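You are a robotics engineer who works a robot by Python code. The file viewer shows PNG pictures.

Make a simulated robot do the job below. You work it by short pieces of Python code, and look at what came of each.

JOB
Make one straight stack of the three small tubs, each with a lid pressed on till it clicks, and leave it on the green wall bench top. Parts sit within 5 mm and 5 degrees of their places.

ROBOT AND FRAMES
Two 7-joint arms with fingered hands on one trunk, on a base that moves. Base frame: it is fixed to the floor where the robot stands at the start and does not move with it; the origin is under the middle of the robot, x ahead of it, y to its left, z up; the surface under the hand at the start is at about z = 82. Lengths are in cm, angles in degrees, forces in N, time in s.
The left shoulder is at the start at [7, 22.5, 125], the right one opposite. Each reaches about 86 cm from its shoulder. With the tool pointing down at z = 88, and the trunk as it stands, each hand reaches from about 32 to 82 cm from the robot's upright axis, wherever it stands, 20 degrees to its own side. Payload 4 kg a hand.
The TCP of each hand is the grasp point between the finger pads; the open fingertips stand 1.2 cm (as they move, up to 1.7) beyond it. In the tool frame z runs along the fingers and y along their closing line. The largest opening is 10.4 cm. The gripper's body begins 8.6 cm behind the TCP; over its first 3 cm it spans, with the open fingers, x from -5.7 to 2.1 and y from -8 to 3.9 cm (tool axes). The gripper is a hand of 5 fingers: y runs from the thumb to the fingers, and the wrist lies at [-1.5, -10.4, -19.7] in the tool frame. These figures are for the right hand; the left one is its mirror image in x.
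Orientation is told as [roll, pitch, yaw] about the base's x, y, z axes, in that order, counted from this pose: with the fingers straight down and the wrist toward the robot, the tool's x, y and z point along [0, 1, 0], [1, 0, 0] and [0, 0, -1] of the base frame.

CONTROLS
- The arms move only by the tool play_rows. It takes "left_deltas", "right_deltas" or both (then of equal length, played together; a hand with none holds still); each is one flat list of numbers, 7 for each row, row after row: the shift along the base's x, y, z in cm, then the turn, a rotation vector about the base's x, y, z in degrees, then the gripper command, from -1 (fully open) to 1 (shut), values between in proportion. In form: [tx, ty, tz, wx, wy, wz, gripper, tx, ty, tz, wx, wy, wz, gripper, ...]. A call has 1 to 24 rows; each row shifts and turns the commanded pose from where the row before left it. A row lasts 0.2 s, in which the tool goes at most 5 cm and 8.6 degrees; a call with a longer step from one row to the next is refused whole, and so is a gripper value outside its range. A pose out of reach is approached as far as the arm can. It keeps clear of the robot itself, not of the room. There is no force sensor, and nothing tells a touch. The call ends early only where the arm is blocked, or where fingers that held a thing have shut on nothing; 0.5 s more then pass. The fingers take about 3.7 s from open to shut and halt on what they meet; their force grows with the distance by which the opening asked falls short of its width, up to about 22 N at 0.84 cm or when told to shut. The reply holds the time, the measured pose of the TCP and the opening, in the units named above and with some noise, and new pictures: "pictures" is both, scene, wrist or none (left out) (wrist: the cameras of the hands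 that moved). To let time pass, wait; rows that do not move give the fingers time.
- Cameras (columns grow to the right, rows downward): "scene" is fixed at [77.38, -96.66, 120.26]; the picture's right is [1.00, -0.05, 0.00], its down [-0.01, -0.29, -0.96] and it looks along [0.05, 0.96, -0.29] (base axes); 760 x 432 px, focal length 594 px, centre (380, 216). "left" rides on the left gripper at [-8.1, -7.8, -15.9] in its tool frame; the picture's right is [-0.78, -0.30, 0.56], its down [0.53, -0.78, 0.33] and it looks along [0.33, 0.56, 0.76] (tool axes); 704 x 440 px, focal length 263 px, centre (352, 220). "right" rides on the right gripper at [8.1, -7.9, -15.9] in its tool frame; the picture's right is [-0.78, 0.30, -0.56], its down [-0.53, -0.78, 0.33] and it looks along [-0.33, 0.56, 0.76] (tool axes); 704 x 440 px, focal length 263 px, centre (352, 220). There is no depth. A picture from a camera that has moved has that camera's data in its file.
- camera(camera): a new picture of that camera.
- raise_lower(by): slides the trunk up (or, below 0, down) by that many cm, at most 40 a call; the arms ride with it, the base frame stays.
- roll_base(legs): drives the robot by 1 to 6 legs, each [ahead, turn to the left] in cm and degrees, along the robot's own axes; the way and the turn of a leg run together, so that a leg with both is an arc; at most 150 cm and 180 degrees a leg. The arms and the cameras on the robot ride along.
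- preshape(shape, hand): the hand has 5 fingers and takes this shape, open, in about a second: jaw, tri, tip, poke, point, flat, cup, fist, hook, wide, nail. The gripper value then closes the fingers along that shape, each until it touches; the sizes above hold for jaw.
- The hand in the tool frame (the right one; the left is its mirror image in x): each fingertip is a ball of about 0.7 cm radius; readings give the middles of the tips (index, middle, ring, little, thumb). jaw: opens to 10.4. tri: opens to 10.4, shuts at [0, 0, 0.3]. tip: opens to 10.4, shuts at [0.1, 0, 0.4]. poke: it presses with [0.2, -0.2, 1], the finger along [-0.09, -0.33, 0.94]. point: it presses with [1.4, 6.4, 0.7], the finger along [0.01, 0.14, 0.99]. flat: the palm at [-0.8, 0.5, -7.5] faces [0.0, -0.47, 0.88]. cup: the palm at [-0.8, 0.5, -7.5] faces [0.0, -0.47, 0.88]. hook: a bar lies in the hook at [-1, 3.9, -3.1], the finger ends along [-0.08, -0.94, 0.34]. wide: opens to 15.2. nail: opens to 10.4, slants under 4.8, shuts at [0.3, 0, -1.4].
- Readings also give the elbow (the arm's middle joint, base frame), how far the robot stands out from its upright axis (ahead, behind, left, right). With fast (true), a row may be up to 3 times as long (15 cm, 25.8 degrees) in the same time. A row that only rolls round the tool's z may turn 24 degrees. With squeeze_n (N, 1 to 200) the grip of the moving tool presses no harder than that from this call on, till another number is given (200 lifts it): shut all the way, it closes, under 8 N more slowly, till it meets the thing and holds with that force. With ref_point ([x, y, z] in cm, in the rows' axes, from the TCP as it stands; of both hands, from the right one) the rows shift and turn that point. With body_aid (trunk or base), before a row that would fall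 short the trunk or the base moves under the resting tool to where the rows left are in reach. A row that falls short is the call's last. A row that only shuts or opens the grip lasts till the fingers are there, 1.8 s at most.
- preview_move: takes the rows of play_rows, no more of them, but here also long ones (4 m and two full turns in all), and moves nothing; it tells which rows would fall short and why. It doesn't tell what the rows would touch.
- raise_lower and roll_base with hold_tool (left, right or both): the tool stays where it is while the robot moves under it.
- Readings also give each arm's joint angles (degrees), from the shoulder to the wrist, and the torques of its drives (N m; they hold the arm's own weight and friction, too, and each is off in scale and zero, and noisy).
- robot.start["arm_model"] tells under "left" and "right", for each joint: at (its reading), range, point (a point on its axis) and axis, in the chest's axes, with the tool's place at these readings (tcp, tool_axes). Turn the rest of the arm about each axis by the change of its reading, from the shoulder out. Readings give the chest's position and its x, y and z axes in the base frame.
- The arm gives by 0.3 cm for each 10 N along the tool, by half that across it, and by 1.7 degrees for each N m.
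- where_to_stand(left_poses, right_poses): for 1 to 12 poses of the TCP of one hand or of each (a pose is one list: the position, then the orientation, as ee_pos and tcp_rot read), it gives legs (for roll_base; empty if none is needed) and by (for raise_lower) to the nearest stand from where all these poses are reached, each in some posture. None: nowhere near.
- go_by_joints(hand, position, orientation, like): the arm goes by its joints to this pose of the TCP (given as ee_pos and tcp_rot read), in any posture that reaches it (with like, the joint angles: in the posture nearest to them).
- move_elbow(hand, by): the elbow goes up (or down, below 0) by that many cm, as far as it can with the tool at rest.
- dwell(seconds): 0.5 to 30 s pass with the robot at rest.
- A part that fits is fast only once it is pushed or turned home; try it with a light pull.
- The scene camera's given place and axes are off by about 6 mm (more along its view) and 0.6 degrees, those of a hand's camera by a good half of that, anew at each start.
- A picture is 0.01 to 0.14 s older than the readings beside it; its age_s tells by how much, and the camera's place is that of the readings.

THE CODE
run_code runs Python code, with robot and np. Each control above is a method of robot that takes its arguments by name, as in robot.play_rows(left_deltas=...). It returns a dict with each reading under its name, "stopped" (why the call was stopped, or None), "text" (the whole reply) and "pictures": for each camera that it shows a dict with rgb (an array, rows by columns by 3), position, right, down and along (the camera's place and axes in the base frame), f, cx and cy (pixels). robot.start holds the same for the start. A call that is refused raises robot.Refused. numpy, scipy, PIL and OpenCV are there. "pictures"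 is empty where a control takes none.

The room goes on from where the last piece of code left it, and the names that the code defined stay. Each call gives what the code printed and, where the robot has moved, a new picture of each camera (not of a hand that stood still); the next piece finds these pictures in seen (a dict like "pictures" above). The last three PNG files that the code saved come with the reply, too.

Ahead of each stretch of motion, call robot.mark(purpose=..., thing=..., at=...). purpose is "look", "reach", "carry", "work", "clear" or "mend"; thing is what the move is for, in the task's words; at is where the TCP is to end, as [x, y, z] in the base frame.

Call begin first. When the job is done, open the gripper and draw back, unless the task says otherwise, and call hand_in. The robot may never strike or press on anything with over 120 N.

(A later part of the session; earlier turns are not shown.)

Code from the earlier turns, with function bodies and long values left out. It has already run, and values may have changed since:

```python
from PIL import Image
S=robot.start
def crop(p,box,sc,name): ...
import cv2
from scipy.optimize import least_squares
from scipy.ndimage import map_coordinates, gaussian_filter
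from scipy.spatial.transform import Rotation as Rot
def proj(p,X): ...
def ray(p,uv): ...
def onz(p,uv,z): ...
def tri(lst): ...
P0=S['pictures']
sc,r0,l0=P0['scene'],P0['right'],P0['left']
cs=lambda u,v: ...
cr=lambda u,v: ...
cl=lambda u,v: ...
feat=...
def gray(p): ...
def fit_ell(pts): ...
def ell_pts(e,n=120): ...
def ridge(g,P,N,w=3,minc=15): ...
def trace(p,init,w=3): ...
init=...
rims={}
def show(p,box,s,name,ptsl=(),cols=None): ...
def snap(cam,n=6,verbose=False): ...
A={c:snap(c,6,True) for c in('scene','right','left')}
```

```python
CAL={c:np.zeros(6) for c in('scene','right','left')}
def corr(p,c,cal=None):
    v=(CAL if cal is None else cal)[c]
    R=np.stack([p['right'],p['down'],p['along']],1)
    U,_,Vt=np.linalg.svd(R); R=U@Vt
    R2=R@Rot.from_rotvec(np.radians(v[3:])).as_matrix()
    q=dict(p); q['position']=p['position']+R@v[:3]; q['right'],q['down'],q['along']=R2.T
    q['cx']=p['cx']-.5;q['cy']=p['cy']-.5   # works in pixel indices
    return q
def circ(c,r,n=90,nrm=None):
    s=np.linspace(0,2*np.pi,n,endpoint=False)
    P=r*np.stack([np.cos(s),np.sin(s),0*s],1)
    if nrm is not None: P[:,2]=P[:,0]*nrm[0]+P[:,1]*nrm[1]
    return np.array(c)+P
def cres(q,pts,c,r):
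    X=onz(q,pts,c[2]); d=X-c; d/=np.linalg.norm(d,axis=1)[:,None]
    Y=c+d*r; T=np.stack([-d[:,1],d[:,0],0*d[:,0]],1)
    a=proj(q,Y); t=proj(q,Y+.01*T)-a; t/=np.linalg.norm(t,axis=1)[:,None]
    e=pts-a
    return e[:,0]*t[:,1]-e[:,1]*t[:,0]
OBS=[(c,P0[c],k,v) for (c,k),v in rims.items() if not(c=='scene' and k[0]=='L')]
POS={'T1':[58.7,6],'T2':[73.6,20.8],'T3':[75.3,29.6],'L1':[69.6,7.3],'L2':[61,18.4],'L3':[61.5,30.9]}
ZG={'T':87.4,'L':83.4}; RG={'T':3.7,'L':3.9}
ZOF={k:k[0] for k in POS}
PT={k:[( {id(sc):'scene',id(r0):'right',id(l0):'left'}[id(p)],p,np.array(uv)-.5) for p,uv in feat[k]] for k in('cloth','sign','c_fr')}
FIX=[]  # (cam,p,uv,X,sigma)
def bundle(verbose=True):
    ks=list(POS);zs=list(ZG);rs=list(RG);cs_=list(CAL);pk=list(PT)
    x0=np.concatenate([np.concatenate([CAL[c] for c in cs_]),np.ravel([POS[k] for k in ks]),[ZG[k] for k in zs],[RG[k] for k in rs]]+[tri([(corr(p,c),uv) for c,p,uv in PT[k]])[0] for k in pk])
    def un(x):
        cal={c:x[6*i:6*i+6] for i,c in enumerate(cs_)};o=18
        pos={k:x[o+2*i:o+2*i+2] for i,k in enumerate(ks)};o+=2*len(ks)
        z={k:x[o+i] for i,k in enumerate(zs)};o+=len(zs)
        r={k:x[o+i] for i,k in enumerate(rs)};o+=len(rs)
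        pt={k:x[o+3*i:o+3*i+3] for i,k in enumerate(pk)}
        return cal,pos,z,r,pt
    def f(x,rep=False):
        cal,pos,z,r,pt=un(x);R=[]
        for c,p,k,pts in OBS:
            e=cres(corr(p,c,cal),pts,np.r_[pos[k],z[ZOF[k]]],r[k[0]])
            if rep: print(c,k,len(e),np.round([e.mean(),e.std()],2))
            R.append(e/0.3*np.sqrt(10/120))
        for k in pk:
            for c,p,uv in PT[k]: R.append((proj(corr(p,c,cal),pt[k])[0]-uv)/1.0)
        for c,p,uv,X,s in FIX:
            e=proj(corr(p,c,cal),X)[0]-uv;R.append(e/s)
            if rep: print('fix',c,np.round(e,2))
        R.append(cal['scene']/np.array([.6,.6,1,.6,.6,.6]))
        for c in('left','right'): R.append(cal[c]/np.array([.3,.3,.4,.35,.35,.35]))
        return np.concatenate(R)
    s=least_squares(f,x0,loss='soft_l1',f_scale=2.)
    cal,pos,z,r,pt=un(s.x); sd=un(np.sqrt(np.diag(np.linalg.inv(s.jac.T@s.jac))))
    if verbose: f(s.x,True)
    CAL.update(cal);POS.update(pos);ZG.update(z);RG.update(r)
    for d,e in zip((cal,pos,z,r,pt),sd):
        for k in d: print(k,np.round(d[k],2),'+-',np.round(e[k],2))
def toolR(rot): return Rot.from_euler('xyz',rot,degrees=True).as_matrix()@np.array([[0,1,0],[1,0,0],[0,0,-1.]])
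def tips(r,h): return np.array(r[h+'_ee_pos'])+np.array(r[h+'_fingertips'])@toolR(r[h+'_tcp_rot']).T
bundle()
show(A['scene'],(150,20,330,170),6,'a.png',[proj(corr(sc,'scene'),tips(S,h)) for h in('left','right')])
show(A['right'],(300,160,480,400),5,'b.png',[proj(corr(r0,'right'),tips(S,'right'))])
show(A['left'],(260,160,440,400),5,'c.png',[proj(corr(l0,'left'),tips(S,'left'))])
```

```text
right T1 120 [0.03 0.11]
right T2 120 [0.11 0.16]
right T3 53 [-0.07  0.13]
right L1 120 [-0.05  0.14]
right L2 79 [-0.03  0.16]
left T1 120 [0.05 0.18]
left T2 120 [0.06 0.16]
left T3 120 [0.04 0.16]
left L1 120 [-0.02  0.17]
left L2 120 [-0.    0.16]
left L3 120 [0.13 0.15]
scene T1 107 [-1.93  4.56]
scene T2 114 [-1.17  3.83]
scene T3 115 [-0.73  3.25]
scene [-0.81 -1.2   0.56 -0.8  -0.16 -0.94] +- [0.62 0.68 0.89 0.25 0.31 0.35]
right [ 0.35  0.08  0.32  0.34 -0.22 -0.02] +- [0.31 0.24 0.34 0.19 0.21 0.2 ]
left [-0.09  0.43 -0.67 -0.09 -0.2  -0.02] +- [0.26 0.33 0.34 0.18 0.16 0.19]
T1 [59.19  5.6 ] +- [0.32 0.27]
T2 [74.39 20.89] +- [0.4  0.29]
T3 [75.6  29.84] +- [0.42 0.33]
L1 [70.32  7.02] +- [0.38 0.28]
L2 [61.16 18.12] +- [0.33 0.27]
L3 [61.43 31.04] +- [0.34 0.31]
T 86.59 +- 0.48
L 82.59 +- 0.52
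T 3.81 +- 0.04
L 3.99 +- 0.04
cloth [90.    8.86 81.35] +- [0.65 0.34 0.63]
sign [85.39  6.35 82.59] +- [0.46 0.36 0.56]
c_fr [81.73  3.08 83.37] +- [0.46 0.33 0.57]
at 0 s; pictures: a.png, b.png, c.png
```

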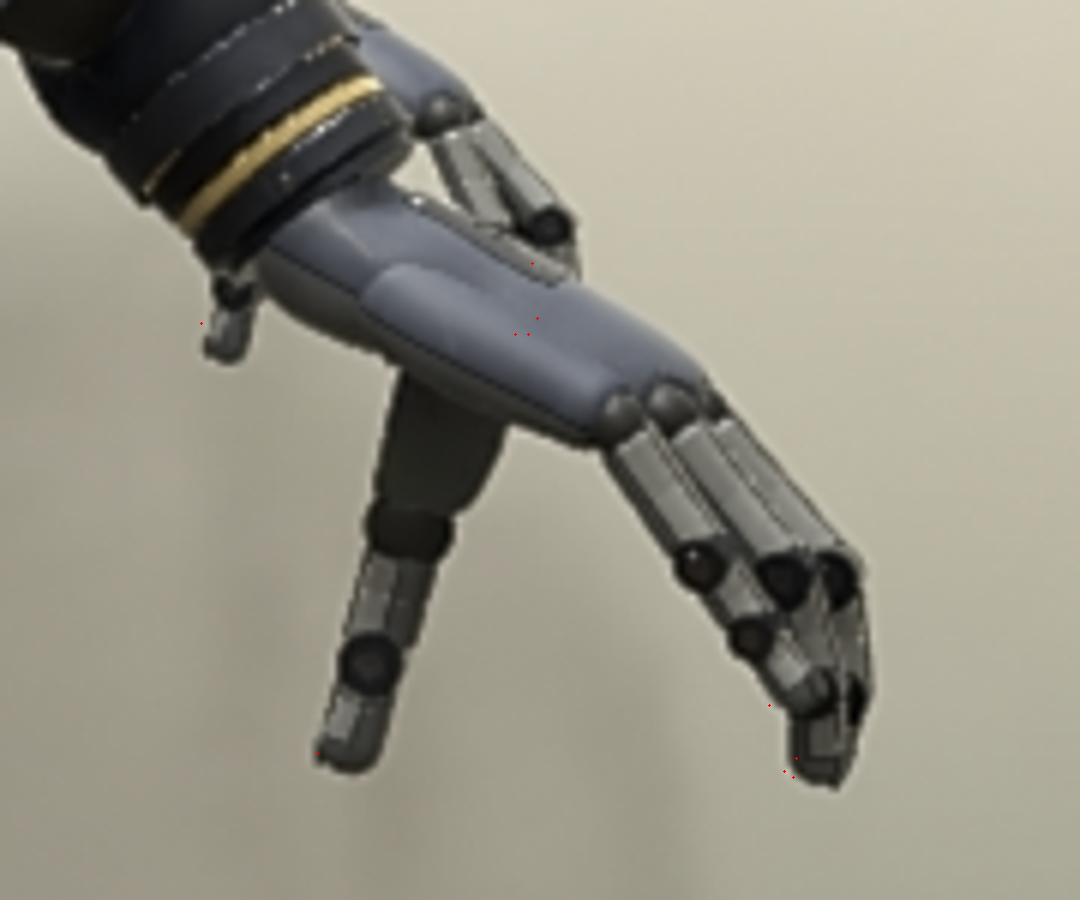

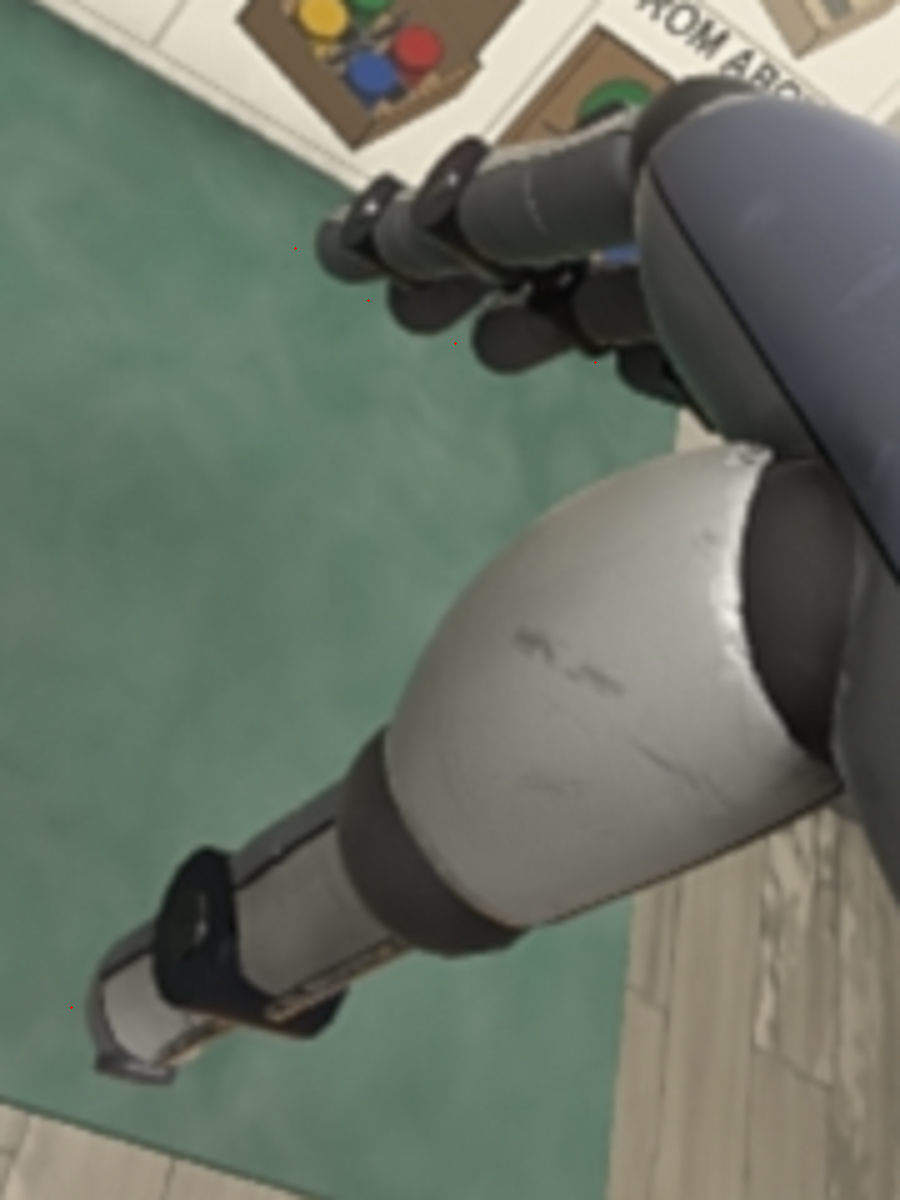

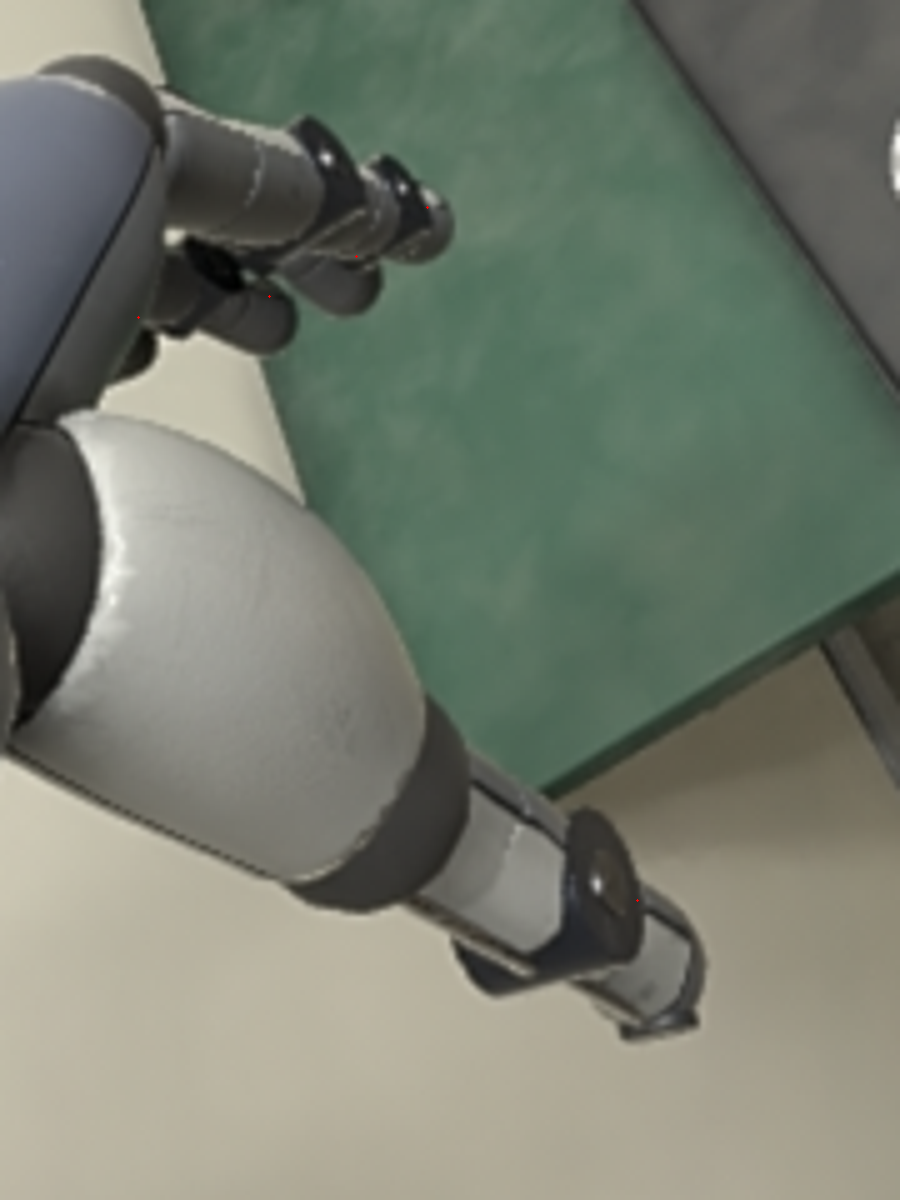

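```python
def cres(q,pts,c,r,nrm=(0,0)):
    n=np.array([-nrm[0],-nrm[1],1.]);n/=np.linalg.norm(n)
    e1=np.cross([0,1,0],n);e1/=np.linalg.norm(e1);e2=np.cross(n,e1)
    K=np.array([[q['f'],0,q['cx']],[0,q['f'],q['cy']],[0,0,1]])
    H=K@np.stack([q['right'],q['down'],q['along']])@np.stack([e1,e2,np.array(c)-q['position']],1)
    Hi=np.linalg.inv(H)
    def rho(P):
        w=np.c_[P,np.ones(len(P))]@Hi.T
        return np.hypot(w[:,0],w[:,1])/np.abs(w[:,2])
    r0_=rho(pts);gx=(rho(pts+[.01,0])-r0_)/.01;gy=(rho(pts+[0,.01])-r0_)/.01
    return (r0_-r)/np.hypot(gx,gy)
for c in CAL: CAL[c]=np.zeros(6)
CAL['scene']=np.array([0,0,0,-.4,-.5,0.])
POS={'T1':[58.7,6],'T2':[73.6,20.8],'T3':[75.,29.6],'L1':[69.6,7.3],'L2':[61,18.4],'L3':[61.5,30.9]}
ZG={'T':87.4,'L':83.4}; RG={'T':3.7,'L':3.9}
tr,tl=tips(S,'right'),tips(S,'left')
f1=lambda u,v:np.array([150+u/6-.5,20+v/6-.5]);f2=lambda u,v:np.array([300+u/5-.5,160+v/5-.5]);f3=lambda u,v:np.array([260+u/5-.5,160+v/5-.5])
FIX=[('scene',sc,f1(350,745),tr[4],1.),('scene',sc,f1(228,343),tl[4],1.),('scene',sc,f1(808,690),tr[3],1.),
('right',r0,f2(352,246),tr[0],1.5),('right',r0,f2(425,297),tr[1],1.5),('right',r0,f2(508,339),tr[2],1.5),('right',r0,f2(143,1008),tr[4],2.),
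('left',l0,f3(417,226),tl[0],1.5),('left',l0,f3(346,279),tl[1],1.5),('left',l0,f3(263,319),tl[2],1.5),('left',l0,f3(648,968),tl[4],2.)]
for c,p,uv,X,s in FIX: print(c,np.round(proj(corr(p,c),X)[0]-uv,1))
bundle()
```

```text
scene [-6.9  1. ]
scene [-5.1 -0.2]
scene [-8.9  0.6]
right [-8.3  0.1]
right [-8.5  0.2]
right [-8.1  0.3]
right [-8.6 -3.4]
left [-0.1  1.2]
left [-0.4  0.5]
left [-1.6  0.8]
left [-3.  -0.8]
right T1 120 [0.02 0.1 ]
right T2 120 [0.   0.13]
right T3 53 [-0.    0.13]
right L1 120 [0.01 0.13]
right L2 79 [0.05 0.13]
left T1 120 [0.01 0.17]
left T2 120 [-0.03  0.16]
left T3 120 [-0.01  0.15]
left L1 120 [-0.01  0.16]
left L2 120 [0.02 0.15]
left L3 120 [-0.11  0.15]
scene T1 107 [-0.04  0.25]
scene T2 114 [-0.03  0.27]
scene T3 115 [-0.04  0.43]
fix scene [ 0.23 -0.01]
fix scene [-0.37  0.26]
fix scene [-1.81 -0.28]
fix right [-0.52  0.72]
fix right [-0.78  0.73]
fix right [-0.25  0.71]
fix right [ 2.55 -1.77]
fix left [0.29 0.97]
fix left [0.15 0.37]
fix left [-0.86  0.67]
fix left [-1.74 -3.17]
scene [-1.08  0.62 -0.5  -0.07 -0.37 -0.22] +- [0.38 0.23 0.52 0.11 0.17 0.14]
right [-0.51 -0.02  0.07  0.1  -0.41  0.42] +- [0.1  0.09 0.11 0.16 0.2  0.12]
left [-0.03  0.02 -0.19 -0.05 -0.02  0.47] +- [0.09 0.09 0.13 0.15 0.13 0.1 ]
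T1 [58.6   6.35] +- [0.08 0.07]
T2 [73.39 21.02] +- [0.13 0.07]
T3 [74.64 29.62] +- [0.14 0.08]
L1 [69.33  7.66] +- [0.12 0.07]
L2 [60.6  18.44] +- [0.1  0.06]
L3 [60.98 30.9 ] +- [0.11 0.07]
T 87.61 +- 0.13
L 83.74 +- 0.15
T 3.66 +- 0.01
L 3.85 +- 0.01
cloth [88.6   9.27 82.23] +- [0.39 0.15 0.36]
sign [84.72  6.63 82.56] +- [0.22 0.14 0.21]
c_fr [81.02  3.52 83.42] +- [0.23 0.15 0.21]
at 0 s; pictures: none, as the robot has not moved
```

```python
def cropc(p,box,s,name,lo=40,hi=200):
    a=np.clip((p['rgb'].astype(float)-lo)/(hi-lo),0,1)*255
    im=Image.fromarray(a.astype(np.uint8)).crop(box); im.resize((im.width*s,im.height*s),Image.LANCZOS).save(name)
cropc(A['right'],(0,140,120,245),10,'a.png')
cropc(A['left'],(520,35,700,135),8,'b.png')
cropc(A['scene'],(255,180,370,260),12,'c.png',30,170)
```

```text
at 0 s; pictures: a.png, b.png, c.png
```

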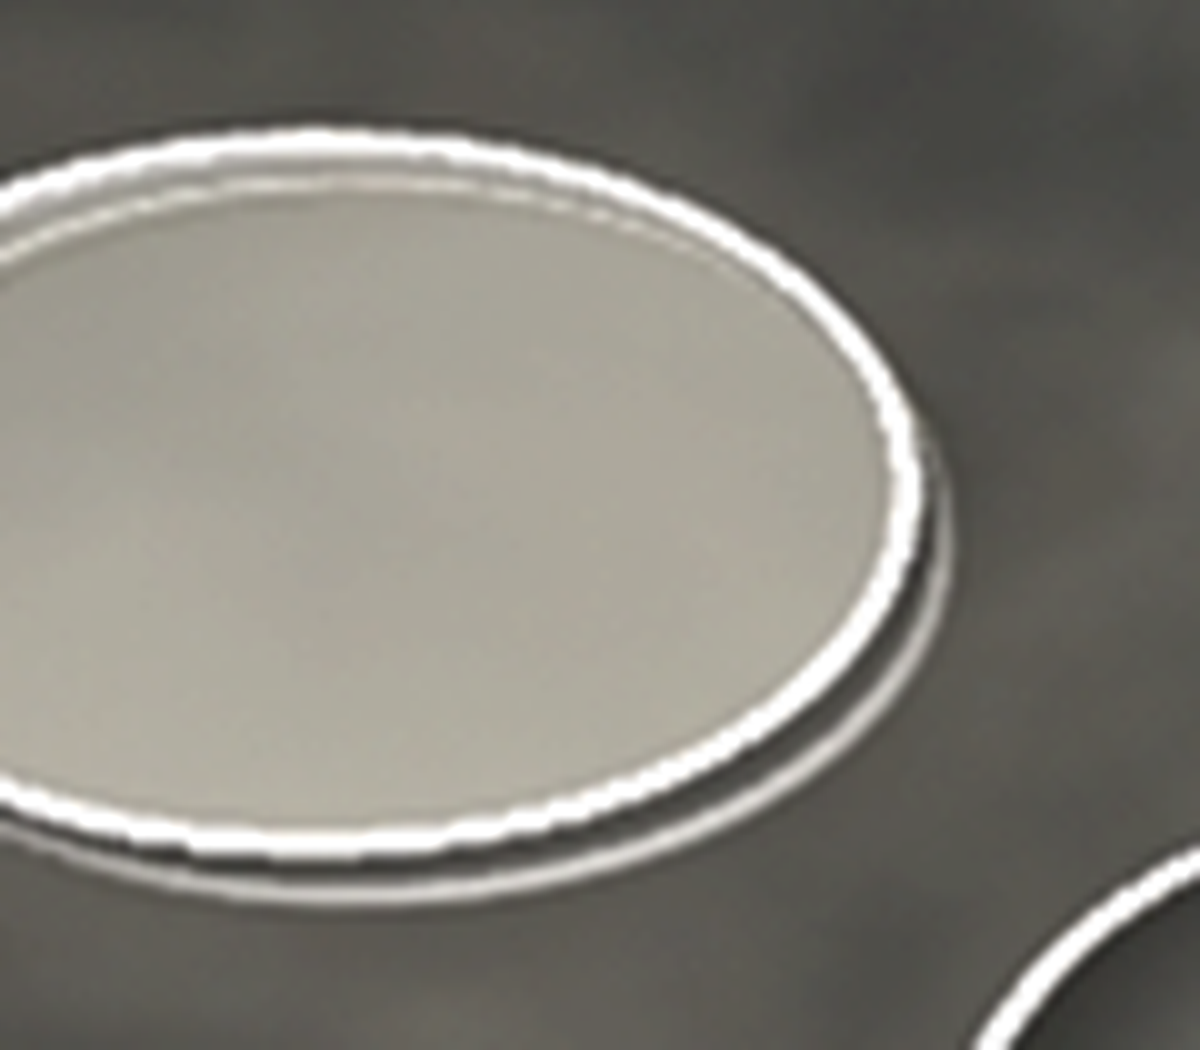

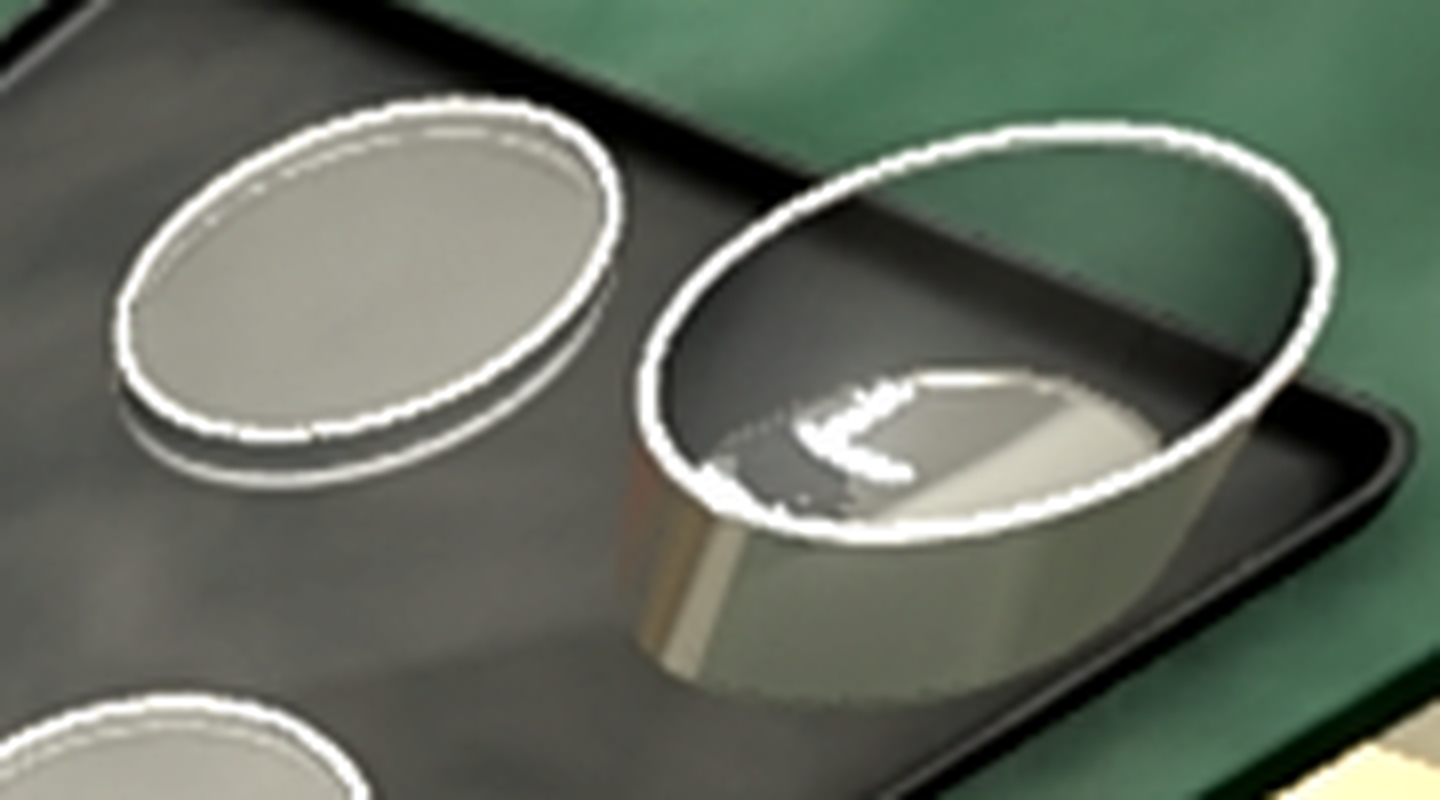

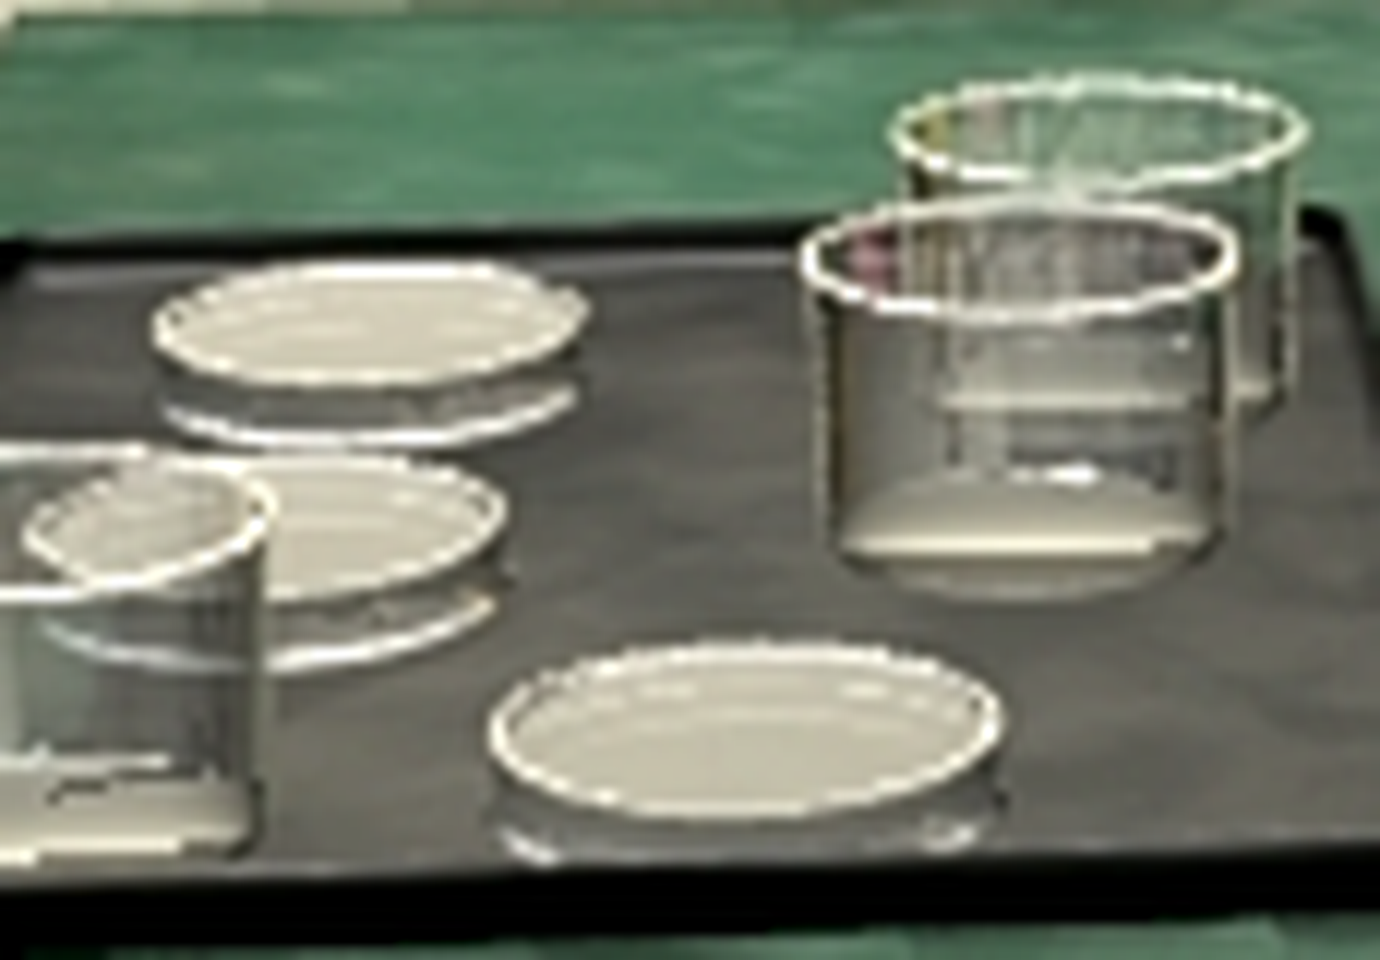

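```python
qs,qr,ql=corr(A['scene'],'scene'),corr(A['right'],'right'),corr(A['left'],'left')
def fitzr(data,z0,r0_):
    s=least_squares(lambda x:np.concatenate([cres(q,np.array(p,float),np.r_[POS[k],x[0]],x[1]) for q,k,p in data]),[z0,r0_]);return np.round(s.x,2),np.round(s.fun.std(),2)
a_=lambda L:np.array([(u/10-.5,140+v/10-.5) for u,v in L]);b_=lambda L:np.array([(520+u/8-.5,35+v/8-.5) for u,v in L]);c_=lambda L:np.array([(255+u/12-.5,180+v/12-.5) for u,v in L])
print('lid lower ring',fitzr([(qr,'L2',a_([(0,252),(150,203),(370,181),(600,216),(943,560),(870,715),(640,855),(370,897),(120,866)])),(ql,'L1',b_([(150,447),(290,481),(480,420),(570,340),(460,132),(320,160)])),(qs,'L3',c_([(200,425),(350,445),(520,422)]))],82.7,3.85))
print('tub bottom',fitzr([(ql,'T1',b_([(640,645),(700,688),(850,712),(1000,690),(1130,600)])),(qs,'T2',c_([(835,555),(900,590),(1020,606),(1150,588),(1222,545)])),(qr,'T2',np.array([cr(*q) for q in[(305,455),(370,505),(490,527),(560,510),(590,470)]])-.5)],82.6,3.5))
for k,v in feat.items():
    if k[0] in 'cs': 
        X,e=tri([(corr(p,{id(sc):'scene',id(r0):'right',id(l0):'left'}[id(p)]),np.array(uv)-.5) for p,uv in v]);print(k,np.round(X,2),e)
print('bench near right',tri([(qs,(159,402)),(qr,(420,413))]))
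print('bench near left',tri([(qs,(256,180.5)),(ql,(368,316))]))
print(onz(qs,[(159,402),(256,180.5),(695,372),(470,365),(400,247),(615,352)],82.1))
print('sign top',tri([(qs,(609,146)),(qr,(540,121))]))
```

```text
lid lower ring (array([82.68,  4.05]), np.float64(0.49))
tub bottom (array([82.56,  3.46]), np.float64(0.56))
c_nr [54.94  2.   83.37] [array([ 0.9, -0.1]), array([-0.6,  0.9]), array([ 0.7, -0. ])]
c_fr [81.05  3.51 83.38] [array([-1.3,  0.6]), array([0.9, 0.2]), array([-1.6, -0.1])]
c_fl [79.06 39.45 83.41] [array([-0.2,  0.2]), array([-0.3, -0.2])]
c_nl [52.89 38.09 83.41] [array([-0.6,  0.3]), array([-0.7, -0.6])]
cloth [88.6   9.27 82.23] [array([ 0., -0.]), array([0., 0.])]
sign [84.72  6.63 82.57] [array([0.1, 0.1]), array([-0.1, -0.5]), array([0.4, 0.1])]
bench near right (array([ 55.13707228, -40.30633904,  81.8559513 ]), [array([ 2.1, -0. ]), array([0.2, 1.6])])
bench near left (array([49.91947047, 56.92914134, 83.30564399]), [array([-2.4,  1.1]), array([-2.5, -3. ])])
[[ 55.04638526 -40.6632701   82.1       ]
 [ 49.50032252  63.3193303   82.1       ]
 [116.27820273 -37.21619833  82.1       ]
 [ 90.04408735 -34.55754365  82.1       ]
 [ 84.89313691   7.70699368  82.1       ]
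 [108.81243763 -32.25161041  82.1       ]]
sign top (array([104.62849396, -33.21917301, 108.37432918]), [array([ 0.1, -0.2]), array([-0.1,  0.1])])
at 0 s; pictures: none, as the robot has not moved
```

```python
print(robot.where_to_stand(right_poses=[[69.3,7.7,84,0,0,30],[58.6,6.35,88,0,0,30],[63,-7,87,0,0,20]],left_poses=[[60.6,18.4,84,0,0,-8],[73.4,21,87,0,0,-8],[61,30.9,84,0,0,0],[74.6,29.6,86,0,0,0],[63,-7,93,0,0,-25],[63,-7,102,0,0,-25]])['text'])
print(robot.preview_move(left_deltas=[16,-10.4,-27.4,0,0,0,-1, 13.6,-1.3,7,0,0,0,-1, 0,0,-5,0,0,0,-1])['text'])
print(robot.preview_move(right_deltas=[8.8,15.7,-16,0,0,30,-1, 0,0,-5,0,0,0,-1, -10.7,-1.3,6,0,0,0,-1])['text'])
```

```text
legs: [[15.0, 0.0]]
by: 0.0
every row is in reach
left fingertips at the last pose, as now bent (base frame): [[80.4, 29.0, 85.7], [80.5, 30.7, 85.6], [80.6, 32.4, 86.0], [80.3, 33.9, 87.9], [68.7, 29.6, 85.8]]
every row is in reach
right fingertips at the last pose, as now bent (base frame): [[63.3, 9.9, 89.5], [64.3, 8.5, 89.4], [65.1, 7.0, 89.8], [65.7, 5.6, 91.7], [53.5, 3.5, 89.6]]
at 0 s; pictures: scene
```

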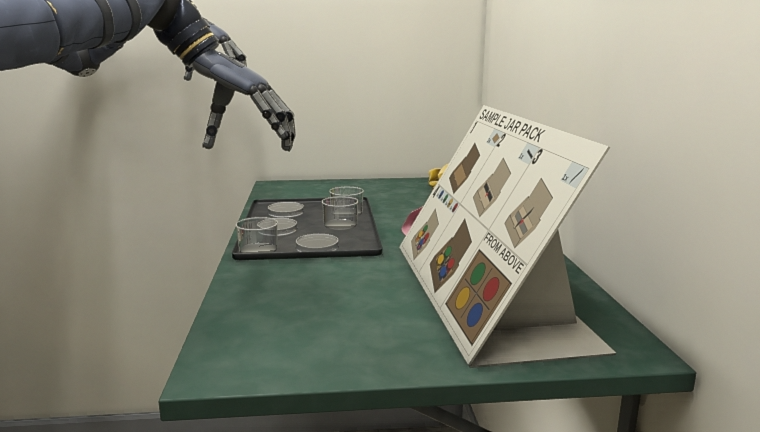

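```python
print(robot.preview_move(left_deltas=[28.4,-20.3,-23,0,0,-8,-1, 0,0,11,0,0,0,-1, -10.4,-28,2,0,0,-17,-1, 0,0,-8,0,0,0,-1])['text'])
from scipy.interpolate import PchipInterpolator
CMD={'right':np.array([60.5,-8.0,104.75,0.]),'left':np.array([45.,41.3,111.43,0.])}  # x,y,z,yaw
GR={'right':-1.,'left':-1.}
LOG=[]
def g_of(w): return float(np.clip(1-2*w/10.4,-1,1))
def mkrows(h,wps,g=None,step=3.5,slow=1.0,gfrac=0.7):
    W=np.array([CMD[h]]+[np.array(w,float) for w in wps])
    d=np.diff(W,axis=0);L=np.maximum(np.linalg.norm(d[:,:3],axis=1),np.abs(d[:,3])*step/7)
    L=np.maximum(L,1e-3);s=np.r_[0,np.cumsum(L)];f=PchipInterpolator(s,W)
    T=s[-1];n=1
    prof=lambda n:np.array([min(step,slow*1.0+i*1.0,slow+(n-1-i)*0.8) for i in range(n)])
    while prof(n).sum()<T-1e-6:n+=1
    v=prof(n);ss=np.r_[0,np.cumsum(v)]/v.sum()*T
    D=np.diff(f(ss),axis=0); g0=GR[h];g1=g0 if g is None else g
    rows=[[*D[i,:3],0,0,D[i,3],g0+(g1-g0)*min(1,(i+1)/max(1,gfrac*n))] for i in range(n)]
    return rows,W[-1],g1
def rep(r,h):
    global LAST
    LAST=r;LOG.append((h,CMD[h].copy(),r))
    print('t',r['t'],'stopped',r['stopped'],'| cmd',np.round(CMD[h],2),'pos',r[h+'_ee_pos'],'rot',r[h+'_tcp_rot'],'w',r[h+'_width'])
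    print('  tips',r[h+'_fingertips'],'\n  tq',r[h+'_joint torques'],'q',r[h+'_joint angles'],'chest',r['chest position'])
    if h in r['pictures']:
        p=r['pictures'][h];print('  tcp from cam',[np.round(a,2) for a in camtcp(p,h)])
def camR(p):
    U,_,Vt=np.linalg.svd(np.stack([p['right'],p['down'],p['along']],1));return U@Vt
def camtcp(p,h):
    dR=camR(p)@camR(P0[h]).T
    off=np.array([-7.85,8.1 if h=='right' else -8.1,15.9])
    return p['position']-dR@off,Rot.from_matrix(dR).as_euler('xyz',degrees=True)
def move(h,wps,g=None,step=3.5,slow=1.0,gfrac=.7,**kw):
    rows,e,g1=mkrows(h,wps,g,step,slow,gfrac)
    r=robot.play_rows(**{h+'_deltas':[float(x) for x in np.ravel(rows)]},pictures='wrist',**kw)
    CMD[h]=e.copy();GR[h]=g1;rep(r,h);return r
def grip(h,g,n=1,**kw):
    r=robot.play_rows(**{h+'_deltas':[0,0,0,0,0,0,g]*n},pictures='wrist',**kw);GR[h]=g;rep(r,h);return r
robot.mark(purpose='reach',thing='first lid',at=[69.33,7.66,84.1])
r=robot.preshape(shape='tri',hand='right');rep(r,'right')
r=move('right',[[68.3,5.8,96,25],[69.33,7.66,88,30]],g=g_of(9.5))
```

```text
left hand would fall short: row 4 (row 4: the arm would meet the other arm; short by 3.5 cm and 0.0 degrees; the last pose is in reach with the trunk moved by -5.0 cm; with body_aid the robot looks for a place from which the rows are in reach)
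left fingertips at the last pose, as now bent (base frame): [[68.0, -10.0, 93.1], [68.8, -8.5, 93.0], [69.6, -7.0, 93.4], [69.9, -5.5, 95.3], [57.6, -4.5, 93.2]]
t 0.9 stopped None | cmd [ 60.5   -8.   104.75   0.  ] pos [60.48, -8.02, 104.72] rot [-0.1, 0.1, 0.0] w 10.2
  tips [[0.9, 5.76, 0.28], [-0.94, 5.91, 0.42], [-2.46, -0.79, -4.99], [-3.72, -0.88, -5.58], [-0.06, -5.87, 0.15]] 
  tq [13.35, 1.79, 6.86, 0.42, -1.09, 0.42, -0.15] q [79.1, 29.1, -76.4, 98.0, 47.7, -84.2, 66.0] chest [-0.06, 0.15, 124.97]
t 3.6 stopped None | cmd [69.33  7.66 88.   30.  ] pos [69.26, 7.76, 87.87] rot [0.1, 0.3, 29.9] w 9.59
  tips [[0.91, 5.51, 0.36], [-0.91, 5.49, 0.44], [-2.54, -0.71, -5.46], [-3.65, -0.94, -6.01], [-0.04, -5.49, 0.26]] 
  tq [15.44, 0.17, 4.31, 0.77, -0.35, 0.81, -0.25] q [70.3, -3.6, -84.2, 39.5, 60.0, -44.0, 20.0] chest [-0.06, 0.17, 124.97]
  tcp from cam [array([69.33,  7.78, 87.84]), array([ 0.14,  0.31, 29.92])]
at 4 s; pictures: scene, right
```

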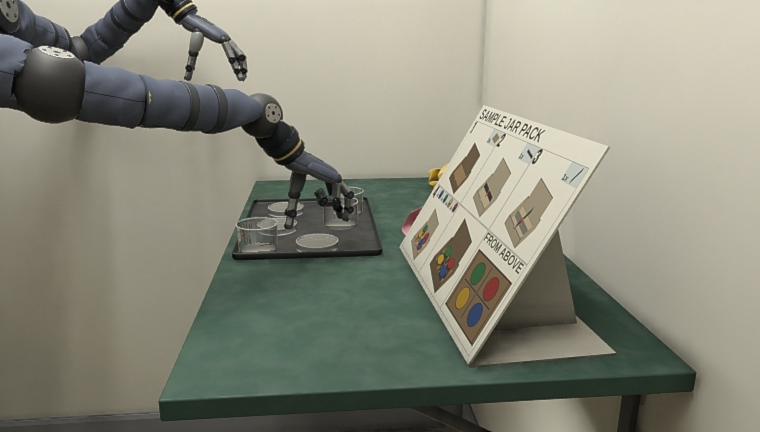

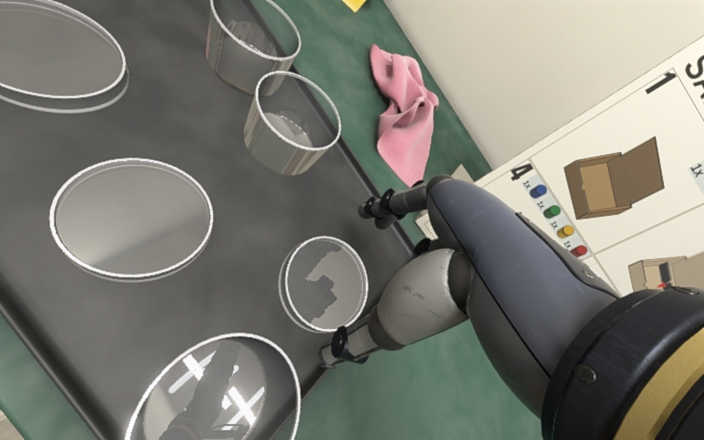

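```python
def trace3(p,c,cen,r,nrm=None,w=4,minc=15,n=120,it=2,mask=None):
    q=corr(p,c);g=gaussian_filter(gray(p),0.6)
    P=proj(q,circ(cen,r,n,nrm));T=np.roll(P,-1,0)-np.roll(P,1,0);N=np.stack([T[:,1],-T[:,0]],1);N/=np.linalg.norm(N,axis=1)[:,None]
    if mask is not None: m=mask(P);P=P[m];N=N[m]
    pts=ridge(g,P,N,w,minc)
    if len(pts)<12: return pts
    for i in range(it):
        s=least_squares(lambda x:np.r_[cres(q,pts,np.array(cen)+x,r,(0,0) if nrm is None else nrm),x*.5],np.zeros(3),loss='cauchy',f_scale=.4)
        e=s.fun[:-3];pts=pts[np.abs(e)<0.8]
    return pts
def addview(p,c,keys):
    out=[]
    for k in keys:
        pts=trace3(p,c,np.r_[POS[k],ZG[ZOF[k]]],RG[k[0]])
        if len(pts)>25: OBS.append((c,p,k,pts));out.append(pts)
    return out
p=snap('right',4);print(camtcp(p,'right'),camtcp(seen['right'],'right'),camtcp(r0,'right'))
pred=[proj(corr(p,'right'),circ(np.r_[POS[k],ZG[k[0]]],RG[k[0]],40)) for k in POS]
o=addview(p,'right',list(POS))
show(p,(0,0,440,440),3,'a.png',o+pred,[(255,0,0)]*len(o)+[(0,0,255)]*6)
bundle()
ps=snap('scene',4)
show(ps,(260,170,380,260),9,'b.png',[proj(corr(ps,'scene'),tips(LAST,'right'))])
```

```text
(array([69.33115879,  7.77583927, 87.83888827]), array([ 0.13627944,  0.30742671, 29.92347509])) (array([69.33115879,  7.77583927, 87.83888827]), array([ 0.13627944,  0.30742671, 29.92347509])) (array([ 60.69,  -7.8 , 104.75]), array([0., 0., 0.]))
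right T1 120 [0.05 0.15]
right T2 120 [-0.04  0.13]
right T3 53 [0.04 0.12]
right L1 120 [-0.03  0.15]
right L2 79 [0.02 0.17]
left T1 120 [0.06 0.17]
left T2 120 [-0.03  0.16]
left T3 120 [-0.03  0.17]
left L1 120 [-0.02  0.19]
left L2 120 [-0.02  0.17]
left L3 120 [-0.16  0.15]
scene T1 107 [-0.04  0.27]
scene T2 114 [-0.03  0.27]
scene T3 115 [-0.04  0.43]
right T1 68 [-0.04  0.15]
right T2 120 [-0.04  0.18]
right T3 78 [-0.03  0.19]
right L1 116 [-0.06  0.14]
right L2 120 [0.08 0.13]
right L3 64 [-0.01  0.1 ]
fix scene [-0.18 -0.59]
fix scene [-0.06 -0.2 ]
fix scene [-2.63 -0.72]
fix right [-2.37  1.28]
fix right [-2.6   1.37]
fix right [-2.06  1.43]
fix right [-0.53 -0.5 ]
fix left [-1.11  1.55]
fix left [-1.25  0.89]
fix left [-2.28  1.14]
fix left [-3.89 -2.1 ]
scene [-0.72  0.63 -0.82 -0.12 -0.47 -0.3 ] +- [0.36 0.23 0.4  0.11 0.16 0.14]
right [-0.41 -0.04  0.14  0.18 -0.24  0.2 ] +- [0.05 0.05 0.09 0.1  0.06 0.08]
left [ 0.06 -0.05 -0.17 -0.09  0.06  0.33] +- [0.09 0.08 0.11 0.12 0.11 0.08]
T1 [58.72  6.13] +- [0.05 0.04]
T2 [73.49 20.87] +- [0.08 0.06]
T3 [74.69 29.48] +- [0.09 0.06]
L1 [69.47  7.48] +- [0.06 0.05]
L2 [60.68 18.25] +- [0.06 0.04]
L3 [61.03 30.74] +- [0.07 0.05]
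T 87.51 +- 0.1
L 83.64 +- 0.1
T 3.67 +- 0.01
L 3.86 +- 0.01
cloth [88.76  9.14 82.17] +- [0.36 0.15 0.34]
sign [84.88  6.47 82.49] +- [0.18 0.14 0.19]
c_fr [81.19  3.35 83.36] +- [0.19 0.14 0.19]
at 4 s; pictures: a.png, b.png
```

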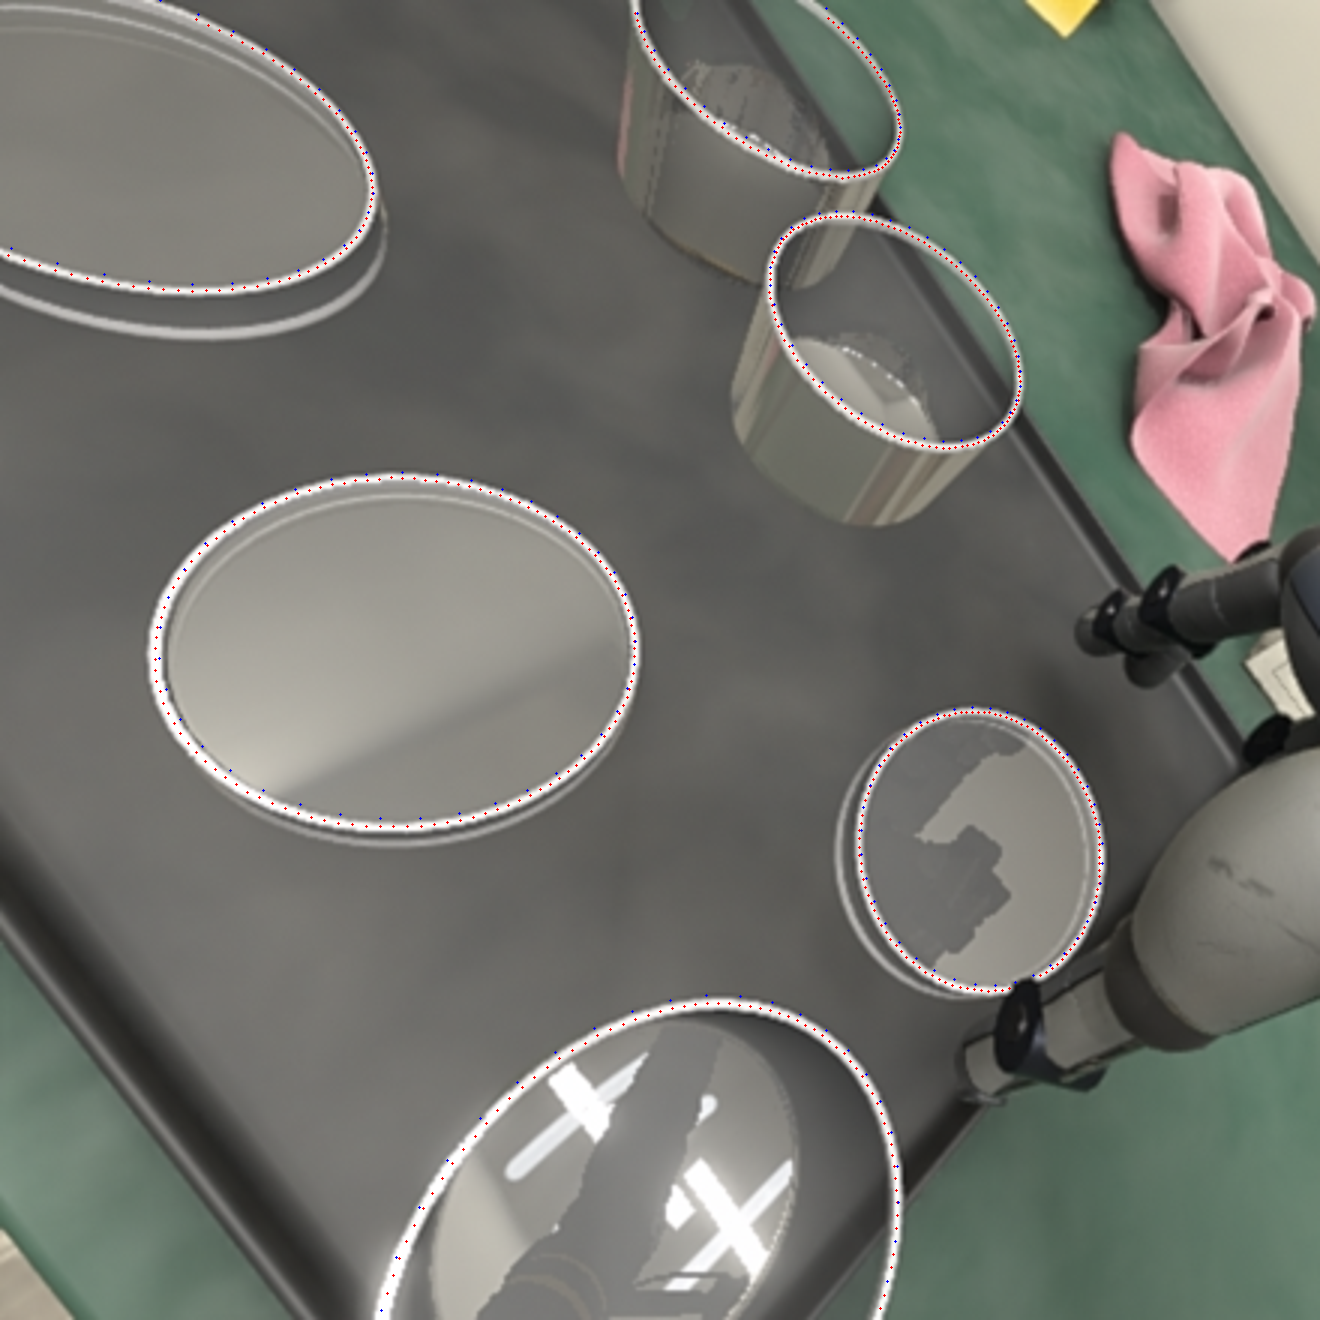

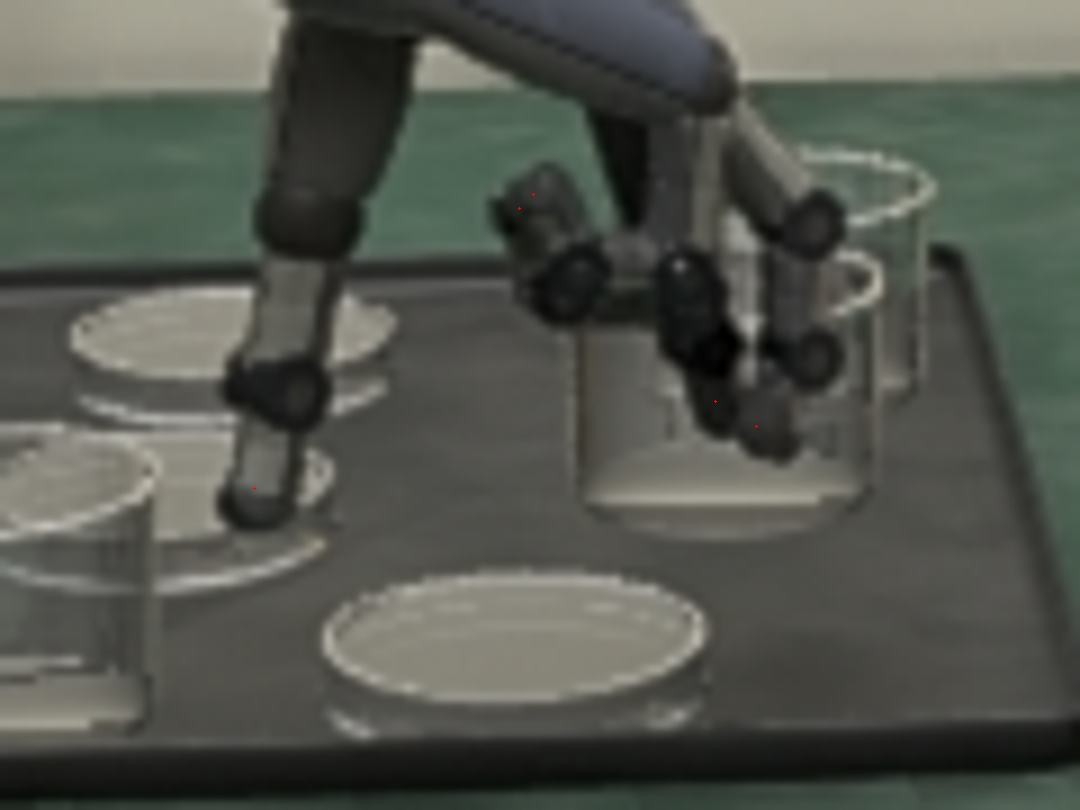

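```python
VN={}
def nud(p,v):
    q=dict(p);dR=Rot.from_rotvec(np.radians(v[3:])).as_matrix();q['position']=p['position']+v[:3]
    for k in('right','down','along'):q[k]=dR@p[k]
    return q
def bundle(verbose=True):
    ks=list(POS);zs=list(ZG);rs=list(RG);cs_=list(CAL);pk=list(PT)
    vs=list(dict.fromkeys(id(p) for c,p,k,pts in OBS if c!='scene'))
    x0=np.concatenate([np.concatenate([CAL[c] for c in cs_]),np.ravel([POS[k] for k in ks]),[ZG[k] for k in zs],[RG[k] for k in rs]]+[tri([(corr(p,c),uv) for c,p,uv in PT[k]])[0] for k in pk]+[VN.get(v,np.zeros(6)) for v in vs])
    def un(x):
        cal={c:x[6*i:6*i+6] for i,c in enumerate(cs_)};o=18
        pos={k:x[o+2*i:o+2*i+2] for i,k in enumerate(ks)};o+=2*len(ks)
        z={k:x[o+i] for i,k in enumerate(zs)};o+=len(zs)
        r={k:x[o+i] for i,k in enumerate(rs)};o+=len(rs)
        pt={k:x[o+3*i:o+3*i+3] for i,k in enumerate(pk)};o+=3*len(pk)
        vn={k:x[o+6*i:o+6*i+6] for i,k in enumerate(vs)}
        return cal,pos,z,r,pt,vn
    def f(x,rep=False):
        cal,pos,z,r,pt,vn=un(x);R=[];Q={}
        def cq(p,c):
            if id(p) not in Q: Q[id(p)]=corr(nud(p,vn[id(p)]) if id(p) in vn else p,c,cal)
            return Q[id(p)]
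        for c,p,k,pts in OBS:
            e=cres(cq(p,c),pts,np.r_[pos[k],z[ZOF[k]]],r[k[0]])
            if rep and e.std()+abs(e.mean())>.3: print(c,k,len(e),np.round([e.mean(),e.std()],2))
            R.append(e/0.3*np.sqrt(10/120))
        for k in pk:
            for c,p,uv in PT[k]: R.append((proj(cq(p,c),pt[k])[0]-uv)/1.0)
        for c,p,uv,X,s in FIX:
            e=proj(corr(p,c,cal),X)[0]-uv;R.append(e/s)
            if rep: print('fix',c,np.round(e,1),end='; ')
        R.append(cal['scene']/np.array([.6,.6,1,.6,.6,.6]))
        for c in('left','right'): R.append(cal[c]/np.array([.3,.3,.4,.35,.35,.35]))
        for v in vs: R.append(vn[v]/np.array([.06,.06,.06,.08,.08,.08]))
        return np.concatenate(R)
    s=least_squares(f,x0,loss='soft_l1',f_scale=2.)
    cal,pos,z,r,pt,vn=un(s.x); sd=un(np.sqrt(np.diag(np.linalg.inv(s.jac.T@s.jac))))
    if verbose: f(s.x,True);print()
    CAL.update(cal);POS.update(pos);ZG.update(z);RG.update(r);VN.update(vn)
    for d,e in zip((cal,pos,z,r),sd):
        for k in d: print(k,np.round(d[k],2),'+-',np.round(e[k],2))
    print([np.round(v,2) for v in vn.values()])
# fingertips relative to the camera's own given pose
for i,(c,p_,uv,X,s) in enumerate(FIX):
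    if c!='scene': FIX[i]=(c,p_,uv,X-np.array(S[c+'_ee_pos'])+camtcp(p_,c)[0],s)
bundle()
```

```text
scene T1 107 [-0.03  0.27]
scene T3 115 [-0.04  0.43]
fix scene [-0.4  0. ]; fix scene [-0.6  0. ]; fix scene [-2.3 -0.2]; fix right [-0.9  0.3]; fix right [-1.2  0.4]; fix right [-0.7  0.4]; fix right [ 1.9 -2.6]; fix left [0.2 0.8]; fix left [0.  0.2]; fix left [-1.   0.5]; fix left [-2.1 -2.8]; 
scene [-0.97  0.53 -0.21 -0.09 -0.41 -0.27] +- [0.38 0.23 0.49 0.11 0.17 0.14]
right [-0.64 -0.24  0.07  0.18 -0.22  0.26] +- [0.07 0.07 0.11 0.12 0.11 0.12]
left [-0.06  0.01 -0.08 -0.1  -0.09  0.36] +- [0.08 0.09 0.14 0.15 0.14 0.13]
T1 [58.68  6.47] +- [0.08 0.08]
T2 [73.41 21.14] +- [0.12 0.07]
T3 [74.63 29.72] +- [0.13 0.08]
L1 [69.4  7.8] +- [0.11 0.08]
L2 [60.65 18.54] +- [0.09 0.07]
L3 [61.01 30.98] +- [0.1  0.08]
T 87.61 +- 0.12
L 83.75 +- 0.13
T 3.66 +- 0.01
L 3.85 +- 0.01
[array([-0.07,  0.  , -0.  ,  0.05,  0.05, -0.  ]), array([-0.03, -0.03, -0.01, -0.01,  0.02, -0.01]), array([ 0.04,  0.02,  0.02, -0.01, -0.09, -0.01])]
at 4 s; pictures: none, as the robot has not moved
```

```python
r=move('right',[[69.35,7.64,84.0,30]],step=2,slow=.6)
r=grip('right',1,squeeze_n=15)
ps=snap('scene',4)
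show(ps,(260,180,380,270),9,'b.png',[proj(corr(ps,'scene'),tips(LAST,'right'))])
p=snap('right',4);crop(p,(280,170,440,400),5,'a.png')
pl=snap('left',4);crop(pl,(480,0,704,150),5,'c.png')
```

```text
t 5.0 stopped None | cmd [69.35  7.64 84.   30.  ] pos [69.31, 7.59, 84.11] rot [0.1, 0.3, 29.9] w 9.59
  tips [[0.91, 5.51, 0.36], [-0.91, 5.49, 0.44], [-2.54, -0.71, -5.46], [-3.65, -0.94, -6.01], [-0.04, -5.49, 0.26]] 
  tq [15.02, -0.75, 3.45, 1.35, -0.23, 0.92, -0.14] q [66.8, -7.1, -83.4, 31.2, 60.5, -39.3, 15.0] chest [-0.06, 0.16, 124.96]
  tcp from cam [array([69.26,  7.7 , 83.89]), array([ 0.16,  0.29, 29.93])]
t 6.8 stopped None | cmd [69.35  7.64 84.   30.  ] pos [69.3, 7.6, 84.1] rot [0.1, 0.3, 29.9] w 7.62
  tips [[0.9, 4.55, 0.4], [-0.89, 4.6, 0.33], [-2.45, -0.7, -6.16], [-3.58, -0.76, -6.65], [-0.02, -4.48, 0.28]] 
  tq [16.27, -0.3, 3.66, 0.89, -0.26, 0.87, -0.22] q [66.8, -7.1, -83.3, 31.3, 60.5, -39.3, 15.0] chest [-0.06, 0.16, 124.96]
  tcp from cam [array([69.25,  7.71, 83.89]), array([ 0.17,  0.29, 29.94])]
at 7 s; pictures: scene, right, b.png, a.png, c.png
```

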